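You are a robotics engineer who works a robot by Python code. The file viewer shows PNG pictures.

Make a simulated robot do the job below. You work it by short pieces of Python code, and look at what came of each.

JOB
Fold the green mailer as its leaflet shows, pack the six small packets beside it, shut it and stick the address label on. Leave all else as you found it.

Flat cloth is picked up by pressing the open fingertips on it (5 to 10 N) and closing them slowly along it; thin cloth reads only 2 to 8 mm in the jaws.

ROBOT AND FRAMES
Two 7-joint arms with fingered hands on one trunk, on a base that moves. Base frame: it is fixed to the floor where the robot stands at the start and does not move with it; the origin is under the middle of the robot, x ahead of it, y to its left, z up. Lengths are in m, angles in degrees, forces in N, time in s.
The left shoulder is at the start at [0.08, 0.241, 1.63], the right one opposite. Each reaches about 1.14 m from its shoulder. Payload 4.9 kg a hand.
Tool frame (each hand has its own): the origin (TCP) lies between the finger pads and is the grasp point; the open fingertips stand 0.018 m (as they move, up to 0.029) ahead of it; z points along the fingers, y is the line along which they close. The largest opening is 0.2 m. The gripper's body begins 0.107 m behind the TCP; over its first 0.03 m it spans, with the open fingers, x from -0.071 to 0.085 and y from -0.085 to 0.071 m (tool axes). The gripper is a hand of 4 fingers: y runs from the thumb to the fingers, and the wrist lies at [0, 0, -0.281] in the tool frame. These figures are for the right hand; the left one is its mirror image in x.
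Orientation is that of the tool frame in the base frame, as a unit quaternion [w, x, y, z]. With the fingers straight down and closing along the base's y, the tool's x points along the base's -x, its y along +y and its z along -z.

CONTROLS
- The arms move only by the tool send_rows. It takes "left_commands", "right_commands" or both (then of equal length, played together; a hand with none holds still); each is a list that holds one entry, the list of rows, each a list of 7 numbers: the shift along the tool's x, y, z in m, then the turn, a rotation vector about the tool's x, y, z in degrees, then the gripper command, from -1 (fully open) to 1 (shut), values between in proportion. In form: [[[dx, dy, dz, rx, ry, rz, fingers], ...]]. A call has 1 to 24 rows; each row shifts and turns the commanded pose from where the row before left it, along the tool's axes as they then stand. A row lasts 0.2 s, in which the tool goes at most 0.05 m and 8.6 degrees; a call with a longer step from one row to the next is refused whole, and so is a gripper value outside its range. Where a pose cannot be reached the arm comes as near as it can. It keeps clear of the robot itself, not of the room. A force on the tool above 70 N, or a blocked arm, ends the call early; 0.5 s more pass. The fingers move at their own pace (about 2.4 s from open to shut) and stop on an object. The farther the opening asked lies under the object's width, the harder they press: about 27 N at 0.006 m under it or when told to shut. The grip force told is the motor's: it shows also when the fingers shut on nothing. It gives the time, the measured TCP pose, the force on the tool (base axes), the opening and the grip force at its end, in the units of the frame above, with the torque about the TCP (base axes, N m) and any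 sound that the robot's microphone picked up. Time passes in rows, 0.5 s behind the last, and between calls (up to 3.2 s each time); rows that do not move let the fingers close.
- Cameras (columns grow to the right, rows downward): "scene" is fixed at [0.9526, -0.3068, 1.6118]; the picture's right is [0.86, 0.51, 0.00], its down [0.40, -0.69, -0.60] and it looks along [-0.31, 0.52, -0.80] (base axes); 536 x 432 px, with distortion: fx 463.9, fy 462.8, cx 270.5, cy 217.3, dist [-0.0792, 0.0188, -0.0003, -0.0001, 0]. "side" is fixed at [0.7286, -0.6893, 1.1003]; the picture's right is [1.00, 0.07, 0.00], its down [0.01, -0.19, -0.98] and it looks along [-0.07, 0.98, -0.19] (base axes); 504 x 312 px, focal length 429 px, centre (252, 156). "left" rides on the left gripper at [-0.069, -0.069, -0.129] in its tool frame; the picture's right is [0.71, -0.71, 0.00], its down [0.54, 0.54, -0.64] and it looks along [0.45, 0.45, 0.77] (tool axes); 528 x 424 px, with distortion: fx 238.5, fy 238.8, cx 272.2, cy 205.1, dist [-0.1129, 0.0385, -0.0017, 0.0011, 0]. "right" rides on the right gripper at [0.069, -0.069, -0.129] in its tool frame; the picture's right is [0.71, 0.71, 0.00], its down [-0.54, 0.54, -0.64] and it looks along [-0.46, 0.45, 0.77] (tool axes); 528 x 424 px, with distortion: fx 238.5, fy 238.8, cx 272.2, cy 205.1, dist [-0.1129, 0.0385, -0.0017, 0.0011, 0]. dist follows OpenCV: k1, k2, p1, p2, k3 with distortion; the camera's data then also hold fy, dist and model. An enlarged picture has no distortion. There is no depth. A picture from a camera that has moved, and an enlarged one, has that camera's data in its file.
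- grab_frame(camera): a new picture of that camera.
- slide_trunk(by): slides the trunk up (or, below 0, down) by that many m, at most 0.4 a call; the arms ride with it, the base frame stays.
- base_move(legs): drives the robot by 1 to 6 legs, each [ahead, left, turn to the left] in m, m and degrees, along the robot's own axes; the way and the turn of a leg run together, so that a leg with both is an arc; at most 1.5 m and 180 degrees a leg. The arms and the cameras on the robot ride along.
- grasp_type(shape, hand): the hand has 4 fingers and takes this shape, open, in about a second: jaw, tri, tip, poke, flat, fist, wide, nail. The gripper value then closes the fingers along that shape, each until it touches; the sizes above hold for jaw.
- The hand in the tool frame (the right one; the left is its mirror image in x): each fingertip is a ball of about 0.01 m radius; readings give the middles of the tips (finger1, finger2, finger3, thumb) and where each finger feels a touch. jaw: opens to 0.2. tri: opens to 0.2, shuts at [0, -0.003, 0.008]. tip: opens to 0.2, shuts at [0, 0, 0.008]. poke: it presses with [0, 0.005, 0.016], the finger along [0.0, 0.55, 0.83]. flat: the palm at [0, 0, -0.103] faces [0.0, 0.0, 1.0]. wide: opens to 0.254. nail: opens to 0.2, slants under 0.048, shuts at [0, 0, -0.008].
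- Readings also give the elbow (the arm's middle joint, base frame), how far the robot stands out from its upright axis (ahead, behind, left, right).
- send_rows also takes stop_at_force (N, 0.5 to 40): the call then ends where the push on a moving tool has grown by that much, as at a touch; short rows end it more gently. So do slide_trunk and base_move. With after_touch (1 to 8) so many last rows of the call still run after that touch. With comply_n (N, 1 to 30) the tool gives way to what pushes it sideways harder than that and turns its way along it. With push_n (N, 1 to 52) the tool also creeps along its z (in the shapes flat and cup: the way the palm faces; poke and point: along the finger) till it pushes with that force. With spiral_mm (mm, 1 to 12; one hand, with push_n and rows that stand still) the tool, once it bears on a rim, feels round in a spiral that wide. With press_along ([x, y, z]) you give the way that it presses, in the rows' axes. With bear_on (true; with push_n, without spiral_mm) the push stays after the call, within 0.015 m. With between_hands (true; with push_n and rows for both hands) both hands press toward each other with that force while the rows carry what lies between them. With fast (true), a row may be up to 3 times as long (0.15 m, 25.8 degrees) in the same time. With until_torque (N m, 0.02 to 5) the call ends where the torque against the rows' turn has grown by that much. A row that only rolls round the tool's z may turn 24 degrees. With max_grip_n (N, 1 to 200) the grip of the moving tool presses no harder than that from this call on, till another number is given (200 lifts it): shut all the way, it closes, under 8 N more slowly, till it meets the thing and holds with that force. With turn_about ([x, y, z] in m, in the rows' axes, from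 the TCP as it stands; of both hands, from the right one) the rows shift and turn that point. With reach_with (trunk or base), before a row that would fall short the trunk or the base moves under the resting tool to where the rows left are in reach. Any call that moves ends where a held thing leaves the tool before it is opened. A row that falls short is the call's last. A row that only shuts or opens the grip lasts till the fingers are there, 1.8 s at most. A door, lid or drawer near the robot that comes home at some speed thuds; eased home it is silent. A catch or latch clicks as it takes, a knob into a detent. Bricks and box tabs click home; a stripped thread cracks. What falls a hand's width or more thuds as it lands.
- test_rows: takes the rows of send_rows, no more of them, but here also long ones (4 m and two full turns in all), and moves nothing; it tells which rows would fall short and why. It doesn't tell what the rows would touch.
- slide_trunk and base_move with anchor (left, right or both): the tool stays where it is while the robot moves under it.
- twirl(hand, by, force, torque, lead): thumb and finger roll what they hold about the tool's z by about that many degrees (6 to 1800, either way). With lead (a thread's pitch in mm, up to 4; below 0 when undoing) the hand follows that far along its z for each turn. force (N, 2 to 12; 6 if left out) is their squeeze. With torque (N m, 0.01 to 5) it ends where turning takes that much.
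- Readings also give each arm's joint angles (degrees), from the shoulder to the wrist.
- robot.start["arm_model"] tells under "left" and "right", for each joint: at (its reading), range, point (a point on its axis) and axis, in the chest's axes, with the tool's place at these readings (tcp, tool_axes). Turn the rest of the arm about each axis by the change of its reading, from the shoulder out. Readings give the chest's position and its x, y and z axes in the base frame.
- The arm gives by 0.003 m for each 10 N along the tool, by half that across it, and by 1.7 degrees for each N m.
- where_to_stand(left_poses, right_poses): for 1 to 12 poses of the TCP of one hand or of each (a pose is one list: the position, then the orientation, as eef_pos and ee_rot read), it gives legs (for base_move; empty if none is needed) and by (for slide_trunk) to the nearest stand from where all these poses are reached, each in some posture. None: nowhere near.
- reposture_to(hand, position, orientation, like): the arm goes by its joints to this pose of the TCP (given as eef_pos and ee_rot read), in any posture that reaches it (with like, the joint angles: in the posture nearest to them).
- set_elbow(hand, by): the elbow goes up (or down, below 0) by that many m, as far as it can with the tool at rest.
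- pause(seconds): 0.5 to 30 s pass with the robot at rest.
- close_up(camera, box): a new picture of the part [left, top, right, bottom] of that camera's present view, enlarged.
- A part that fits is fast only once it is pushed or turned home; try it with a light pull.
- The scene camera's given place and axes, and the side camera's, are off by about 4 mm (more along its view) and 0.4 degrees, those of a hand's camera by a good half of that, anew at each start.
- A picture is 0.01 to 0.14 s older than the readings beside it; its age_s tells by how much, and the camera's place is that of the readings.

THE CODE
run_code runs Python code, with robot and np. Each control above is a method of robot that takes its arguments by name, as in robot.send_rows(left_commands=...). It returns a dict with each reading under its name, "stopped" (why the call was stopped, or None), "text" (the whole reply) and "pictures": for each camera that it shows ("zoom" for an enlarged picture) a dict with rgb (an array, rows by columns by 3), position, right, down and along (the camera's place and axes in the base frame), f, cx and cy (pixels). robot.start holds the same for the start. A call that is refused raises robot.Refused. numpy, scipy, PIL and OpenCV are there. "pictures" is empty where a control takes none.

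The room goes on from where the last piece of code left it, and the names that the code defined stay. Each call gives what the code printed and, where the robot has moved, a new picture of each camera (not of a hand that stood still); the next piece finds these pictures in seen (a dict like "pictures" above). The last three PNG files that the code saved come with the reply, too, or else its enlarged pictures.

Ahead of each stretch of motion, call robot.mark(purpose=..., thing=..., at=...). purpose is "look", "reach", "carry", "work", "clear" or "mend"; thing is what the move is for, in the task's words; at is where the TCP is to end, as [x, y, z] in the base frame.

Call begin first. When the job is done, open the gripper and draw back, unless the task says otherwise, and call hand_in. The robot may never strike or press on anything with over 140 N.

Request:
begin()

```text
The code runs in /workdir/runs/start0.
time_s: 0.0
left_eef_pos: [0.5739, 0.4064, 1.0503]
left_ee_rot: [-0.001, 0.0, 1.0, 0.0]
left_force: [-0.1, -0.1, 0.6]
left_wrist_torque: [0.01, -0.02, 0.02]
left_gripper_width: 0.2
left_grasp_force: 0.0
left_shape: jaw
left_fingertips: [[-0.1103, -0.0005, 0.0078], [-0.0003, 0.1096, 0.0068], [0.1099, -0.0004, 0.0078], [-0.0002, -0.1091, 0.0081]]
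left_joint angles: [12.9, 10.7, 6.4, 104.1, -1.2, -114.6, 70.3]
left_elbow: [0.1985, 0.2731, 1.2003]
right_eef_pos: [0.6318, -0.1199, 1.0633]
right_ee_rot: [0.0, 0.0, 1.0, 0.0]
right_force: [0.4, -0.4, -0.5]
right_wrist_torque: [-0.02, -0.02, -0.03]
right_gripper_width: 0.1998
right_grasp_force: 0.1
right_shape: jaw
right_fingertips: [[0.1093, 0.0004, 0.0083], [-0.0008, 0.1089, 0.0081], [-0.1094, -0.0003, 0.0076], [0.0005, -0.1096, 0.0081]]
right_joint angles: [-7.4, 16.6, -6.2, 97.8, 1.9, -114.2, -75.8]
right_elbow: [0.2451, -0.2141, 1.2153]
trunk travel left (down, up): [-0.648, 0.192]
robot x, y, heading: [-0.0004, 0.0032, -0.0]
stands out: [0.752, 0.3, 0.526, 0.327]
chest position: [0.0064, 0.0015, 1.6313]
chest axes: [[1.0, 0.0, -0.0037], [0.0, 1.0, -0.0008], [0.0037, 0.0008, 1.0]]
at 0 s; pictures: scene, right, left, side
```

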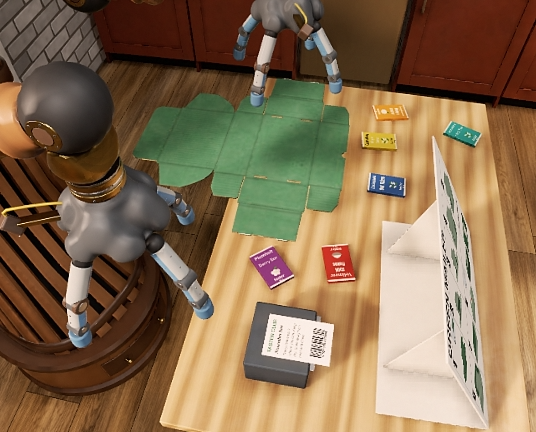

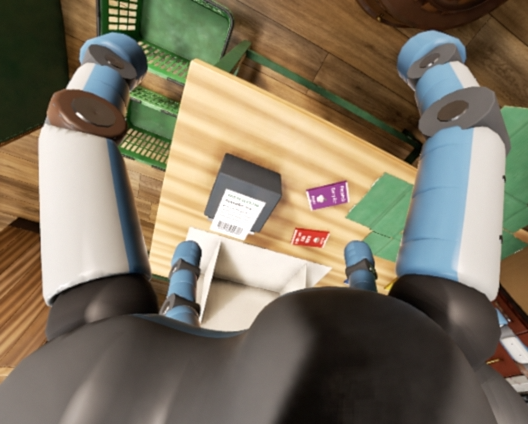

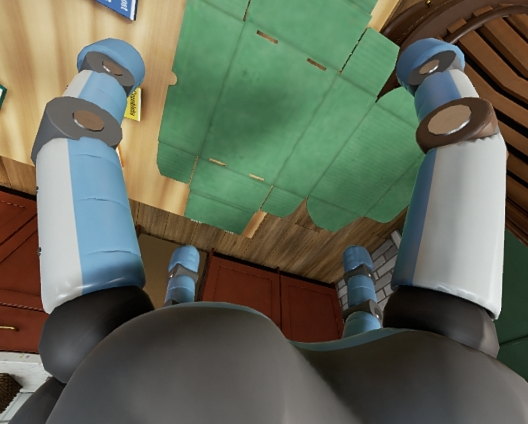

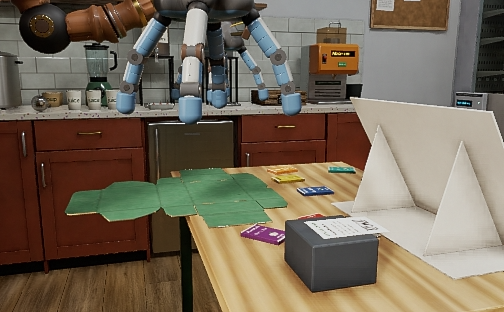

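```python
import json
from PIL import Image
print(robot.start.keys())
print(robot.start['text'])
for k,v in robot.start['pictures'].items():
    print(k,{a:(b if a!='rgb' else b.shape) for a,b in v.items()})
print(robot.start['arm_model'])
r=robot.close_up(camera='scene',box=[400,120,536,432])
print(r['text'])
for k,v in r['pictures'].items():
    print(k,{a:(b if a!='rgb' else b.shape) for a,b in v.items()})
r2=robot.close_up(camera='scene',box=[120,60,380,260])
r3=robot.close_up(camera='side',box=[50,140,320,260])
```

```text
dict_keys(['stopped', 'text', 'time_s', 'left_eef_pos', 'left_ee_rot', 'left_force', 'left_wrist_torque', 'left_gripper_width', 'left_grasp_force', 'left_shape', 'left_fingertips', 'left_joint angles', 'left_elbow', 'right_eef_pos', 'right_ee_rot', 'right_force', 'right_wrist_torque', 'right_gripper_width', 'right_grasp_force', 'right_shape', 'right_fingertips', 'right_joint angles', 'right_elbow', 'trunk travel left (down, up)', 'robot x, y, heading', 'stands out', 'chest position', 'chest axes', 'pictures', 'arm_model'])
time_s: 0.0
left_eef_pos: [0.5739, 0.4064, 1.0503]
left_ee_rot: [-0.001, 0.0, 1.0, 0.0]
left_force: [-0.1, -0.1, 0.6]
left_wrist_torque: [0.01, -0.02, 0.02]
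left_gripper_width: 0.2
left_grasp_force: 0.0
left_shape: jaw
left_fingertips: [[-0.1103, -0.0005, 0.0078], [-0.0003, 0.1096, 0.0068], [0.1099, -0.0004, 0.0078], [-0.0002, -0.1091, 0.0081]]
left_joint angles: [12.9, 10.7, 6.4, 104.1, -1.2, -114.6, 70.3]
left_elbow: [0.1985, 0.2731, 1.2003]
right_eef_pos: [0.6318, -0.1199, 1.0633]
right_ee_rot: [0.0, 0.0, 1.0, 0.0]
right_force: [0.4, -0.4, -0.5]
right_wrist_torque: [-0.02, -0.02, -0.03]
right_gripper_width: 0.1998
right_grasp_force: 0.1
right_shape: jaw
right_fingertips: [[0.1093, 0.0004, 0.0083], [-0.0008, 0.1089, 0.0081], [-0.1094, -0.0003, 0.0076], [0.0005, -0.1096, 0.0081]]
right_joint angles: [-7.4, 16.6, -6.2, 97.8, 1.9, -114.2, -75.8]
right_elbow: [0.2451, -0.2141, 1.2153]
trunk travel left (down, up): [-0.648, 0.192]
robot x, y, heading: [-0.0004, 0.0032, -0.0]
stands out: [0.752, 0.3, 0.526, 0.327]
chest position: [0.0064, 0.0015, 1.6313]
chest axes: [[1.0, 0.0, -0.0037], [0.0, 1.0, -0.0008], [0.0037, 0.0008, 1.0]]
scene {'position': array([ 0.9526, -0.3068,  1.6118]), 'right': array([0.8622, 0.5065, 0.    ]), 'down': array([ 0.4035, -0.6869, -0.6045]), 'along': array([-0.3062,  0.5212, -0.7966]), 'f': 463.9, 'cx': 270.5, 'cy': 217.3, 'fy': 462.8, 'dist': array([-0.0792,  0.0188, -0.0003, -0.0001,  0.    ]), 'model': 'radial', 'age_s': 0.052, 'rgb': (432, 536, 3)}
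right {'position': array([ 0.5617, -0.188 ,  1.1927]), 'right': array([-0.7072,  0.7071, -0.    ]), 'down': array([0.5426, 0.5428, 0.6411]), 'along': array([ 0.4533,  0.4533, -0.7675]), 'f': 238.5, 'cx': 272.2, 'cy': 205.1, 'fy': 238.8, 'dist': array([-0.1129,  0.0385, -0.0017,  0.0011,  0.    ]), 'model': 'radial', 'age_s': 0.045, 'rgb': (424, 528, 3)}
left {'position': array([0.643 , 0.3354, 1.179 ]), 'right': array([-0.707 , -0.7072,  0.0011]), 'down': array([-0.5411,  0.5419,  0.6431]), 'along': array([-0.4554,  0.4542, -0.7657]), 'f': 238.5, 'cx': 272.2, 'cy': 205.1, 'fy': 238.8, 'dist': array([-0.1129,  0.0385, -0.0017,  0.0011,  0.    ]), 'model': 'radial', 'age_s': 0.046, 'rgb': (424, 528, 3)}
side {'position': array([ 0.7286, -0.6893,  1.1003]), 'right': array([0.9977, 0.0678, 0.    ]), 'down': array([ 0.0128, -0.1882, -0.9821]), 'along': array([-0.0666,  0.9798, -0.1886]), 'f': 428.6, 'cx': 252.0, 'cy': 156.0, 'age_s': 0.042, 'rgb': (312, 504, 3)}
{'left': {'at': [12.94, 10.7, 6.36, 104.11, -1.24, -114.59, 70.29], 'range': [[-107.0, 107.0], [-66.0, 124.0], [-147.0, 147.0], [2.0, 147.0], [-164.0, 164.0], [-115.0, 115.0], [-172.0, 172.0]], 'point': [[0.0736, 0.2396, 0.1109], [0.074, 0.2397, 0.0006], [0.0988, 0.2454, -0.1311], [0.1949, 0.2721, -0.4307], [0.3244, 0.3176, -0.4125], [0.5639, 0.4036, -0.2941], [0.5644, 0.4036, -0.3641]], 'axis': [[-0.0037, -0.0008, 1.0], [0.224, -0.9746, 0.0001], [-0.1846, -0.0424, 0.9819], [0.3286, -0.9442, 0.021], [-0.8533, -0.3063, -0.4219], [0.3373, -0.9414, 0.0014], [-0.0064, -0.0008, 1.0]], 'slides': [False, False, False, False, False, False, False], 'tcp': [0.5657, 0.4038, -0.5748], 'tool_axes': [[-1.0, 0.0, -0.0064], [0.0, 1.0, 0.0008], [0.0064, 0.0008, -1.0]]}, 'right': {'at': [-7.42, 16.64, -6.2, 97.79, 1.9, -114.18, -75.85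], 'range': [[-107.0, 107.0], [-66.0, 124.0], [-147.0, 147.0], [2.0, 147.0], [-164.0, 164.0], [-115.0, 115.0], [-172.0, 172.0]], 'point': [[0.0736, -0.2423, 0.1105], [0.074, -0.2422, 0.0002], [0.1126, -0.2371, -0.1282], [0.241, -0.2158, -0.4158], [0.3746, -0.1836, -0.3986], [0.6221, -0.1211, -0.2821], [0.6226, -0.121, -0.3521]], 'axis': [[0.0037, 0.0008, -1.0], [0.1291, -0.9916, -0.0003], [0.2874, 0.0377, -0.9571], [0.2308, -0.9725, 0.031], [0.882, 0.2226, 0.4153], [0.2443, -0.9697, 0.0008], [0.0063, 0.0007, -1.0]], 'slides': [False, False, False, False, False, False, False], 'tcp': [0.6239, -0.1209, -0.5628], 'tool_axes': [[-1.0, 0.0002, -0.0063], [0.0002, 1.0, 0.0007], [0.0063, 0.0007, -1.0]]}}
1.34 times; it has an f, cx and cy of its own
zoom {'position': array([ 0.9526, -0.3068,  1.6118]), 'right': array([0.8622, 0.5065, 0.    ]), 'down': array([ 0.4035, -0.6869, -0.6045]), 'along': array([-0.3062,  0.5212, -0.7966]), 'f': 619.8, 'cx': 158.9, 'cy': 134.0, 'age_s': 0.052, 'rgb': (434, 536, 3)}
at 0 s; pictures: 002_zoom.png, 003_zoom.png, 004_zoom.png
```

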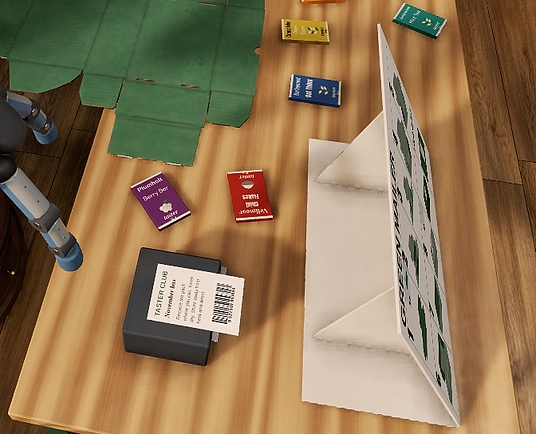

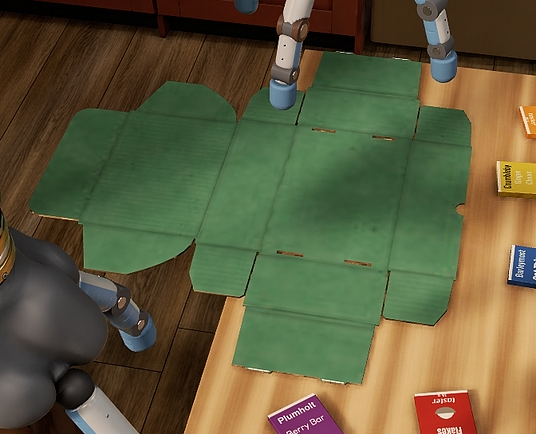

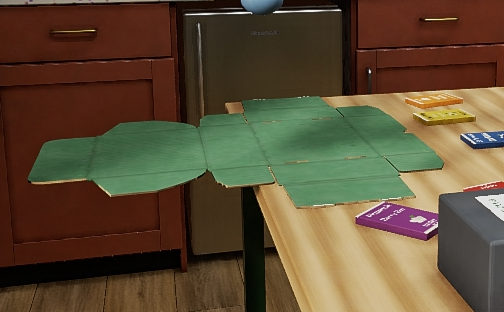

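```python
import cv2
def zoom(cam,box):
    return robot.close_up(camera=cam,box=box)['pictures']['zoom']
def ray(p,u,v):
    if 'dist' in p and p['dist'] is not None:
        K=np.array([[p['f'],0,p['cx']],[0,p.get('fy',p['f']),p['cy']],[0,0,1]])
        x,y=cv2.undistortPoints(np.array([[[u,v]]],float),K,np.array(p['dist'],float))[0,0]
    else:
        x=(u-p['cx'])/p['f'];y=(v-p['cy'])/p.get('fy',p['f'])
    d=np.array(p['along'])+x*np.array(p['right'])+y*np.array(p['down'])
    return np.array(p['position']),d/np.linalg.norm(d)
def onz(p,u,v,z):
    o,d=ray(p,u,v);return o+d*(z-o[2])/d[2]
def proj(p,P):
    P=np.asarray(P,float);d=P-np.array(p['position'])
    z=d@np.array(p['along']);x=d@np.array(p['right'])/z;y=d@np.array(p['down'])/z
    if 'dist' in p and p['dist'] is not None:
        k1,k2,p1,p2,k3=p['dist'];r2=x*x+y*y;s=1+k1*r2+k2*r2*r2+k3*r2**3
        x,y=x*s+2*p1*x*y+p2*(r2+2*x*x),y*s+p1*(r2+2*y*y)+2*p2*x*y
    return np.stack([p['f']*x+p['cx'],p.get('fy',p['f'])*y+p['cy']],-1)
def tri(*obs):
    A=np.zeros((3,3));b=np.zeros(3);R=[]
    for p,u,v in obs:
        o,d=ray(p,u,v);M=np.eye(3)-np.outer(d,d);A+=M;b+=M@o;R.append((o,M))
    X=np.linalg.solve(A,b)
    return X,[round(float(np.linalg.norm(M@(X-o))),4) for o,M in R]
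S0=robot.start['pictures']
print('leaflet top far', tri((S0['scene'],433,137),(S0['side'],351,98)))
print('table far-left corner', tri((S0['scene'],486,102),(S0['side'],342,161)))
print('lid flap corner', tri((S0['scene'],134,157),(S0['side'],66,213)))
print('inner wall corner', tri((S0['scene'],233,233),(S0['side'],209,227)))
print('inner wall corner', tri((S0['scene'],296,240),(S0['side'],272,221)))
Z=[]
for b in [[410,130,490,200],[415,180,500,250],[420,230,505,300],[425,280,510,350],[430,330,515,400],[435,365,520,432]]:
    Z.append(zoom('scene',b))
print([z['f'] for z in Z])
```

```text
leaflet top far (array([0.89524133, 0.36904622, 1.04300617]), [0.0015, 0.0015])
table far-left corner (array([0.95569057, 0.90356541, 0.77988348]), [0.0027, 0.0027])
lid flap corner (array([0.23867181, 0.22621461, 0.78323278]), [0.0028, 0.0028])
inner wall corner (array([0.58294727, 0.15669448, 0.78381275]), [0.0024, 0.0024])
inner wall corner (array([0.71198781, 0.21110516, 0.78167798]), [0.0005, 0.0005])
[2803.9, 2809.7, 2788.5, 2749.2, 2690.6, 2707.0]
at 0 s; pictures: 008_zoom.png, 009_zoom.png, 010_zoom.png
```

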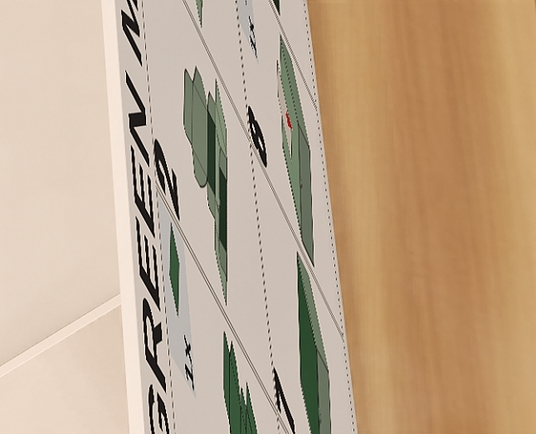

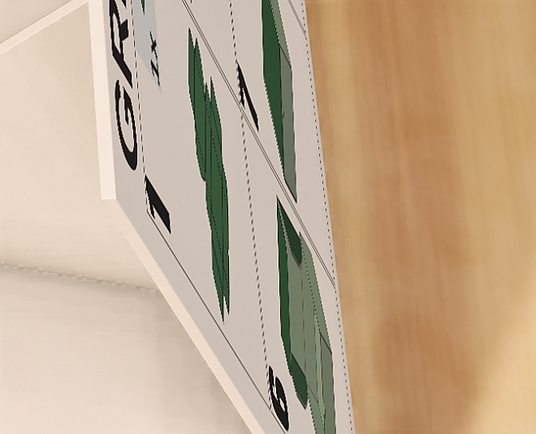

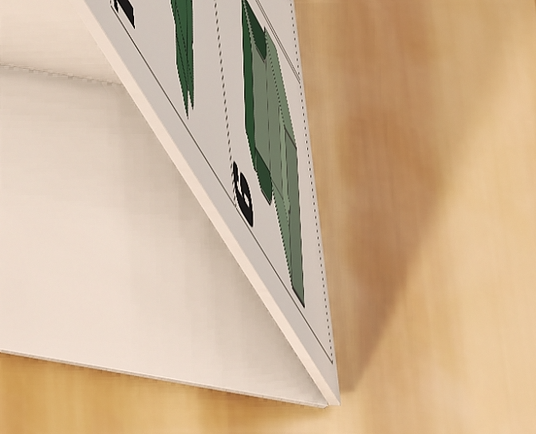

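```python
A=onz(Z[4],116,198,1.043); B=onz(Z[5],340,403,0.782); C=onz(S0['scene'],434.5,137,1.043)
print(A,B,C)
def mosaic(pics,O,U,V,W,H):
    s,t=np.meshgrid(np.linspace(0,1,W),np.linspace(0,1,H))
    P=O+s[...,None]*U+t[...,None]*V
    out=np.zeros((H,W,3),np.uint8);best=np.full((H,W),-1e9)
    for p in pics:
        uv=proj(p,P).astype(np.float32);h,w=p['rgb'].shape[:2]
        m=np.minimum(np.minimum(uv[...,0],w-1-uv[...,0]),np.minimum(uv[...,1],h-1-uv[...,1]))
        im=cv2.remap(np.ascontiguousarray(p['rgb']),uv[...,0],uv[...,1],cv2.INTER_CUBIC)
        k=(m>best)&(m>0);out[k]=im[k];best[k]=m[k]
    return out
U=C-A;V=B-A
im=mosaic(Z,A-0.03*U-0.05*V,U*1.1,V*1.15,1700,900)
Image.fromarray(im).save('leaf.png')
```

```text
[ 1.04443929 -0.02037949  1.043     ] [1.18575612 0.03300469 0.782     ] [0.89617093 0.37123828 1.043     ]
at 0 s; pictures: leaf.png
```

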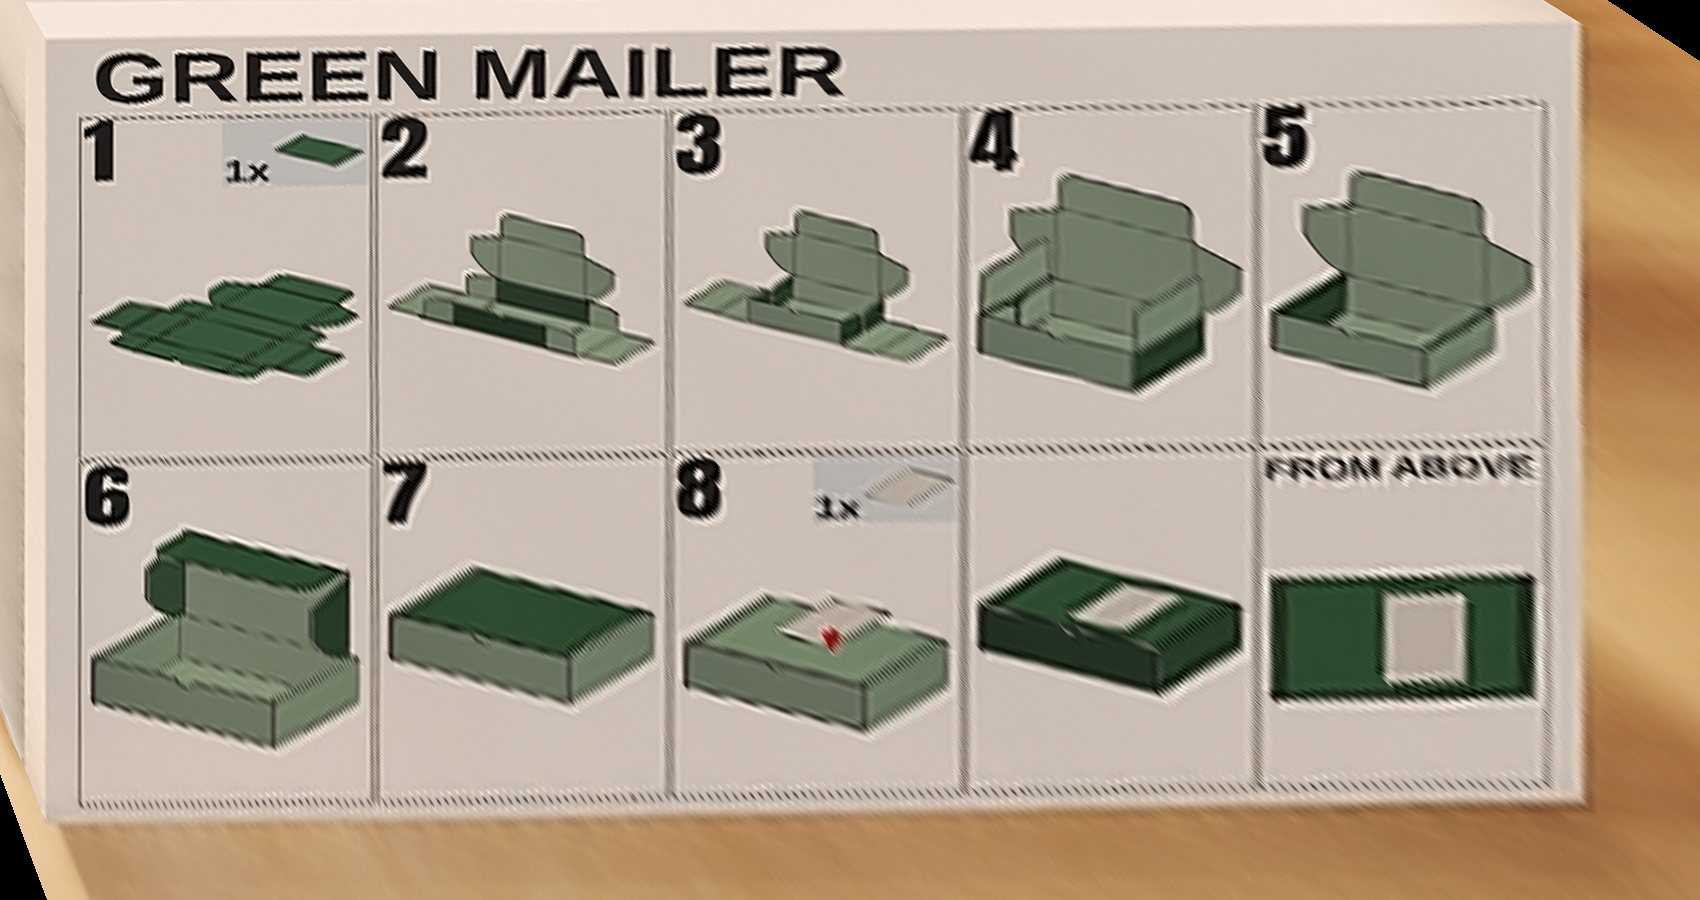

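```python
ZB=[]
for y0 in [70,125,180]:
    for x0 in [125,200,275]:
        ZB.append(zoom('scene',[x0,y0,x0+90,y0+72]))
def topdown(pics,x0,x1,y0,y1,z,res=0.0005,grid=0.05):
    W=int((x1-x0)/res);H=int((y1-y0)/res)
    im=mosaic(pics,np.array([x0,y1,z]),np.array([x1-x0,0,0]),np.array([0,y0-y1,0]),W,H)
    im=np.ascontiguousarray(im)
    if grid:
        for x in np.arange(np.ceil(x0/grid)*grid,x1,grid):
            u=int((x-x0)/res);cv2.line(im,(u,0),(u,12),(255,255,255),1);cv2.putText(im,'%.2f'%x,(u+2,24),0,0.4,(255,255,255),1)
        for y in np.arange(np.ceil(y0/grid)*grid,y1,grid):
            v=int((y1-y)/res);cv2.line(im,(0,v),(12,v),(255,255,255),1);cv2.putText(im,'%.2f'%y,(14,v+4),0,0.4,(255,255,255),1)
    return im
im=topdown(ZB,0.15,0.85,0.1,0.75,0.782)
Image.fromarray(im).save('top.png')
im=mosaic(Z,A+0.55*U+0.5*V,U*0.47,V*0.5,1400,800)
Image.fromarray(im).save('leaf2.png')
```

```text
at 0 s; pictures: top.png, leaf2.png
```

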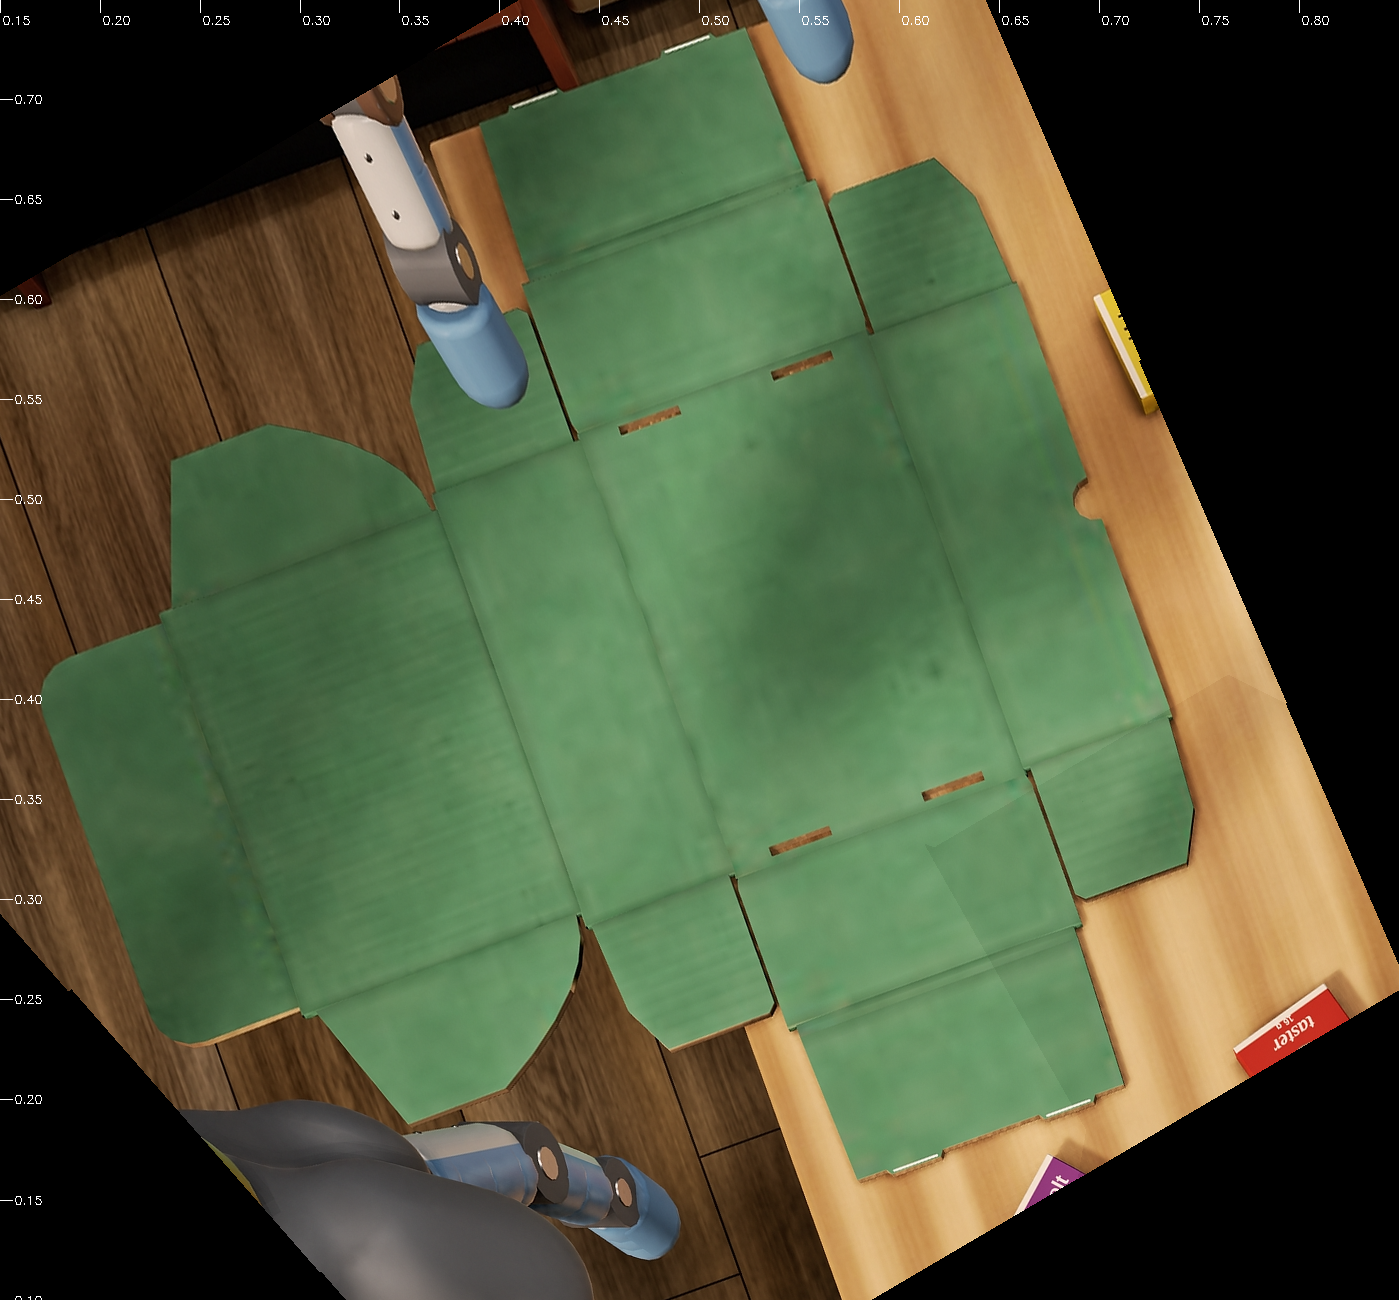

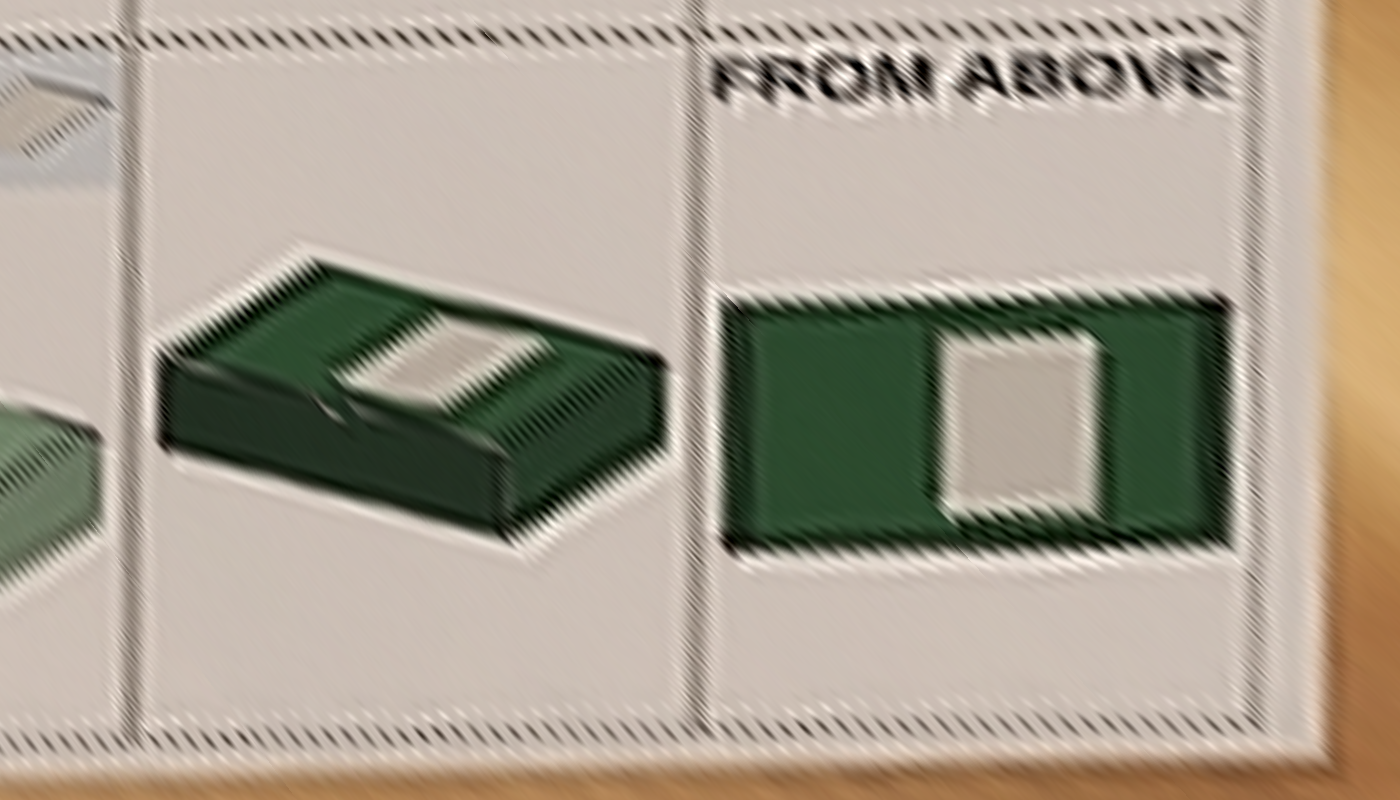

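```python
za=zoom('side',[215,170,299,222])
zb=zoom('side',[195,195,279,247])
zc=zoom('side',[60,165,200,250])
```

```text
at 0 s; pictures: 020_zoom.png, 021_zoom.png, 022_zoom.png
```

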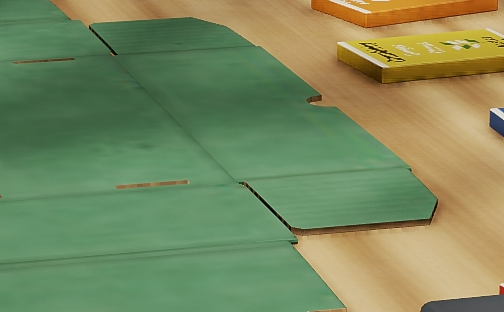

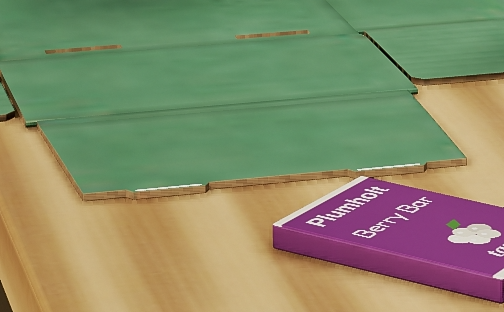

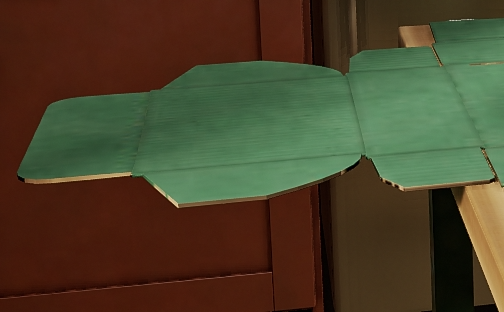

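```python
zd=zoom('side',[100,0,320,136])
ze=zoom('side',[275,195,395,295])
zf=zoom('scene',[235,295,345,395])
```

```text
at 0 s; pictures: 023_zoom.png, 024_zoom.png, 025_zoom.png
```

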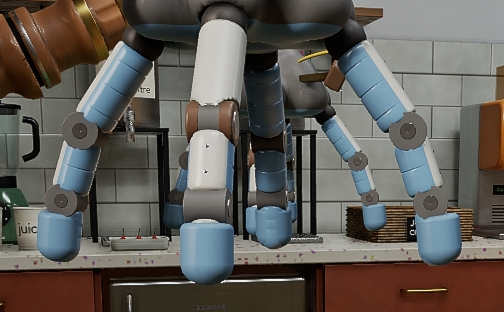

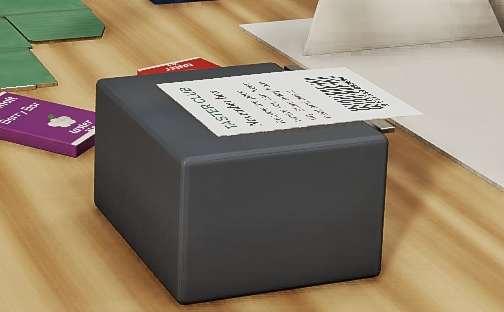

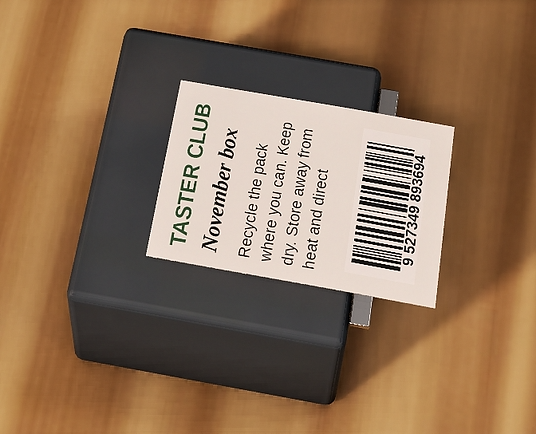

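```python
th=np.radians(19.8);BO=np.array([0.5514,0.448,0.0])
def Rz(a): return np.array([[np.cos(a),-np.sin(a),0],[np.sin(a),np.cos(a),0],[0,0,1]])
RB=Rz(th)
def b2w(p): return BO+RB@np.asarray(p,float)
def w2b(p): return RB.T@(np.asarray(p,float)-BO)
def topb(pics,u0,u1,v0,v1,z,res=0.0005,grid=0.05,lines=False):
    W=int(round((u1-u0)/res));H=int(round((v1-v0)/res))
    im=mosaic(pics,b2w([u0,v1,z]),RB@np.array([u1-u0,0,0]),RB@np.array([0,v0-v1,0]),W,H)
    im=np.ascontiguousarray(im)
    for x in np.arange(np.ceil(u0/grid)*grid,u1,grid):
        u=int(round((x-u0)/res));cv2.line(im,(u,0),(u,H if lines else 12),(255,255,255),1);cv2.putText(im,'%.2f'%x,(u+2,24),0,0.4,(255,255,255),1)
    for y in np.arange(np.ceil(v0/grid)*grid,v1,grid):
        v=int(round((v1-y)/res));cv2.line(im,(0,v),(W if lines else 12,v),(255,255,255),1);cv2.putText(im,'%.2f'%y,(14,v+4),0,0.4,(255,255,255),1)
    return im
Image.fromarray(topb(ZB,-0.4,0.2,-0.3,0.3,0.782)).save('topb.png')
Image.fromarray(topb([S0['scene']],-0.45,0.75,-0.85,0.4,0.782,res=0.001,grid=0.1)).save('topall.png')
for nm,a,b in [('l1',(181,81),(156,83)),('l2',(147,256),(219,136)),('l3',(436,308),(421,113)),('l4',(454,127),(306,67))]:
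    X,e=tri((zf,*a),(ze,*b));print(nm,X.round(4),w2b(X).round(4),e)
```

```text
l1 [0.7699 0.0013 0.8562] [ 0.0542 -0.4943  0.8562] [0.0003, 0.0003]
l2 [ 0.7963 -0.0696  0.8551] [ 0.0551 -0.5699  0.8551] [0.0001, 0.0001]
l3 [ 0.9029 -0.0299  0.8543] [ 0.1688 -0.5687  0.8543] [0.0007, 0.0007]
l4 [0.8667 0.047  0.8489] [ 0.1608 -0.4841  0.8489] [0.01, 0.01]
at 0 s; pictures: topb.png, topall.png
```

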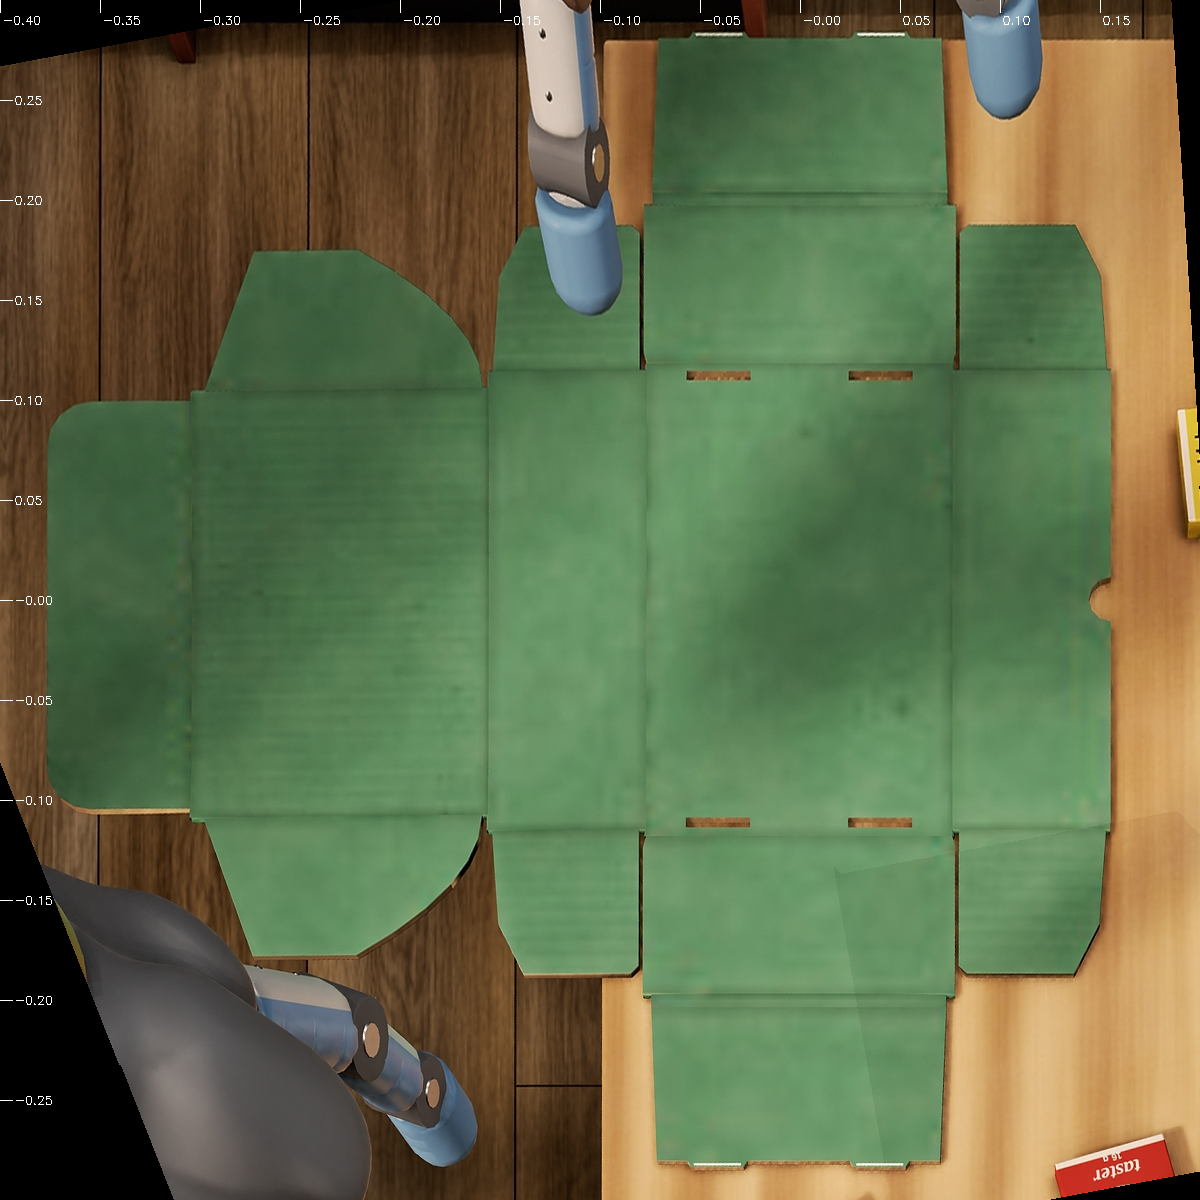

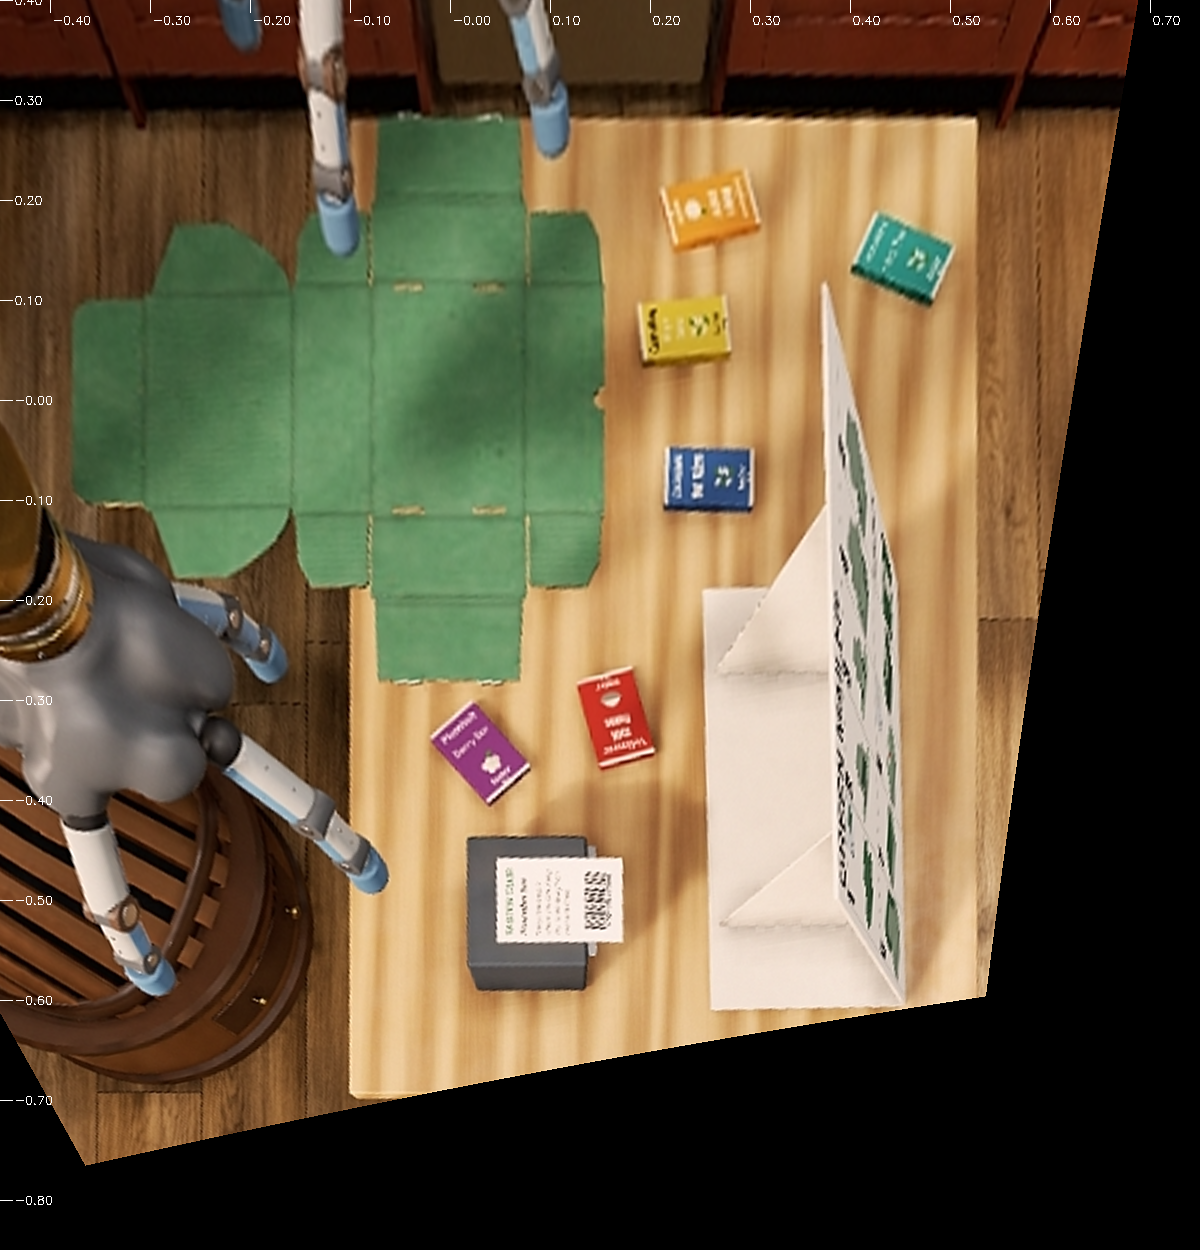

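```python
from scipy.spatial.transform import Rotation as Rot, Slerp
np.set_printoptions(precision=4,suppress=True,linewidth=160)
ZT=0.779
last={k:v for k,v in robot.start.items() if k!='pictures'}
PICS=dict(robot.start['pictures'])
def upd(r):
    for k,v in r.items():
        if k=='pictures': PICS.update(v)
        else: last[k]=v
    return r
def q2R(q): return Rot.from_quat([q[1],q[2],q[3],q[0]]).as_matrix()
def R2q(R):
    x,y,z,w=Rot.from_matrix(R).as_quat();return [float(w),float(x),float(y),float(z)]
# table frame T: the blank's start frame, z from the table top
TO=np.array([BO[0],BO[1],ZT]);RT=RB.copy()
def t2w(p): return TO+np.asarray(p,float)@RT.T
def w2t(p): return (np.asarray(p,float)-TO)@RT
def pose(h):
    return w2t(last[h+'_eef_pos']),RT.T@q2R(last[h+'_ee_rot'])
def unit(a): a=np.asarray(a,float);return a/np.linalg.norm(a)
def ori(z,y):
    z=unit(z);y=np.asarray(y,float);y=unit(y-z*(y@z));return np.stack([np.cross(y,z),y,z],1)
def rot(ax,deg): return Rot.from_rotvec(unit(ax)*np.radians(deg)).as_matrix()
def gw(w): return float(np.clip(1-w/0.1,-1,1))
def show(hs=('left','right')):
    for h in hs:
        p,R=pose(h)
        print(h,'p',p,'z',R[:,2].round(2),'y',R[:,1].round(2),'F',(RT.T@np.array(last[h+'_force'])).round(1),'w',last[h+'_gripper_width'],'gf',last[h+'_grasp_force'],last[h+'_shape'])
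        print('   q',last[h+'_joint angles'],'elbow',w2t(last[h+'_elbow']).round(3))
def tips(h):
    p,R=pose(h);return p+np.array(last[h+'_fingertips'])@R.T
for nm,uv in [('wall foot',(100,62)),('wall foot2',(40,95)),('cabinet',(150,62)),('cabinet',(450,97))]:
    print(nm,w2t(onz(S0['scene'],*uv,0.0)))
print(w2t([0,0,0]), proj(S0['scene'],[0,0,0.78]), proj(S0['scene'],t2w([-0.62,0,0])))
zl=zoom('scene',[0,0,200,160])
zl2=zoom('left',[330,0,528,300])
print(robot.mark.__doc__)
```

```text
wall foot [-1.3261  1.3199 -0.779 ]
wall foot2 [-1.5374  0.9672 -0.779 ]
cabinet [-1.0247  1.3683 -0.779 ]
cabinet [ 0.7201  1.3651 -0.779 ]
[-0.6706 -0.2347 -0.779 ] [  0.476 179.918] [ 61.6703 119.802 ]
None
at 0 s; pictures: 026_zoom.png, 027_zoom.png
```

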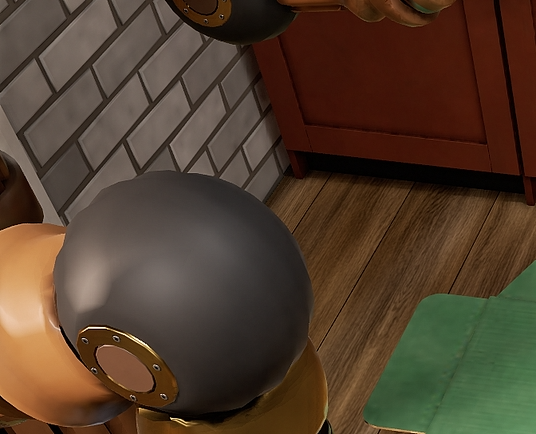

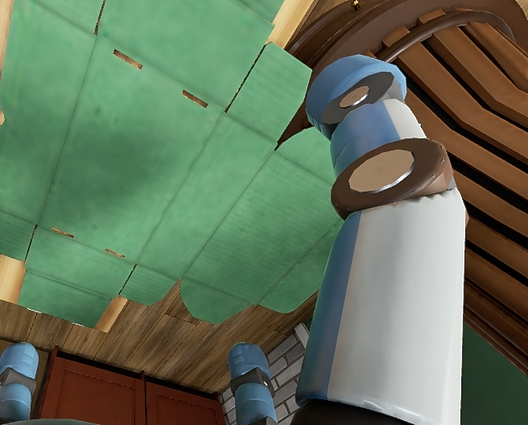

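```python
def overlay(p,polys,scale=2,col=None):
    im=cv2.resize(np.ascontiguousarray(p['rgb']),None,fx=scale,fy=scale,interpolation=cv2.INTER_CUBIC)
    cols=[(255,0,0),(0,255,0),(0,128,255),(255,255,0),(255,0,255),(0,255,255)]
    for i,P in enumerate(polys):
        P=np.asarray(P);ok=(P-p['position'])@p['along']>0.02
        uv=(proj(p,P)+0.5)*scale-0.5
        for a in range(len(P)-1):
            if ok[a] and ok[a+1] and np.abs(uv[a:a+2]).max()<4000:
                cv2.line(im,tuple((uv[a]*16).astype(int)),tuple((uv[a+1]*16).astype(int)),col or cols[i%6],1,cv2.LINE_AA,4)
    return im
a=np.linspace(0,2*np.pi,73)
ring=lambda r,z:np.stack([r*np.cos(a),r*np.sin(a),z+0*a],1)
polys=[ring(0.3,0.05),ring(0.3,0.2),ring(0.2,0.5),ring(0.15,0.78),ring(0.24,0.78)]
Image.fromarray(overlay(S0['scene'],polys)).save('a.png')
Image.fromarray(overlay(S0['left'],polys)).save('b.png')
```

```text
at 0 s; pictures: a.png, b.png
```

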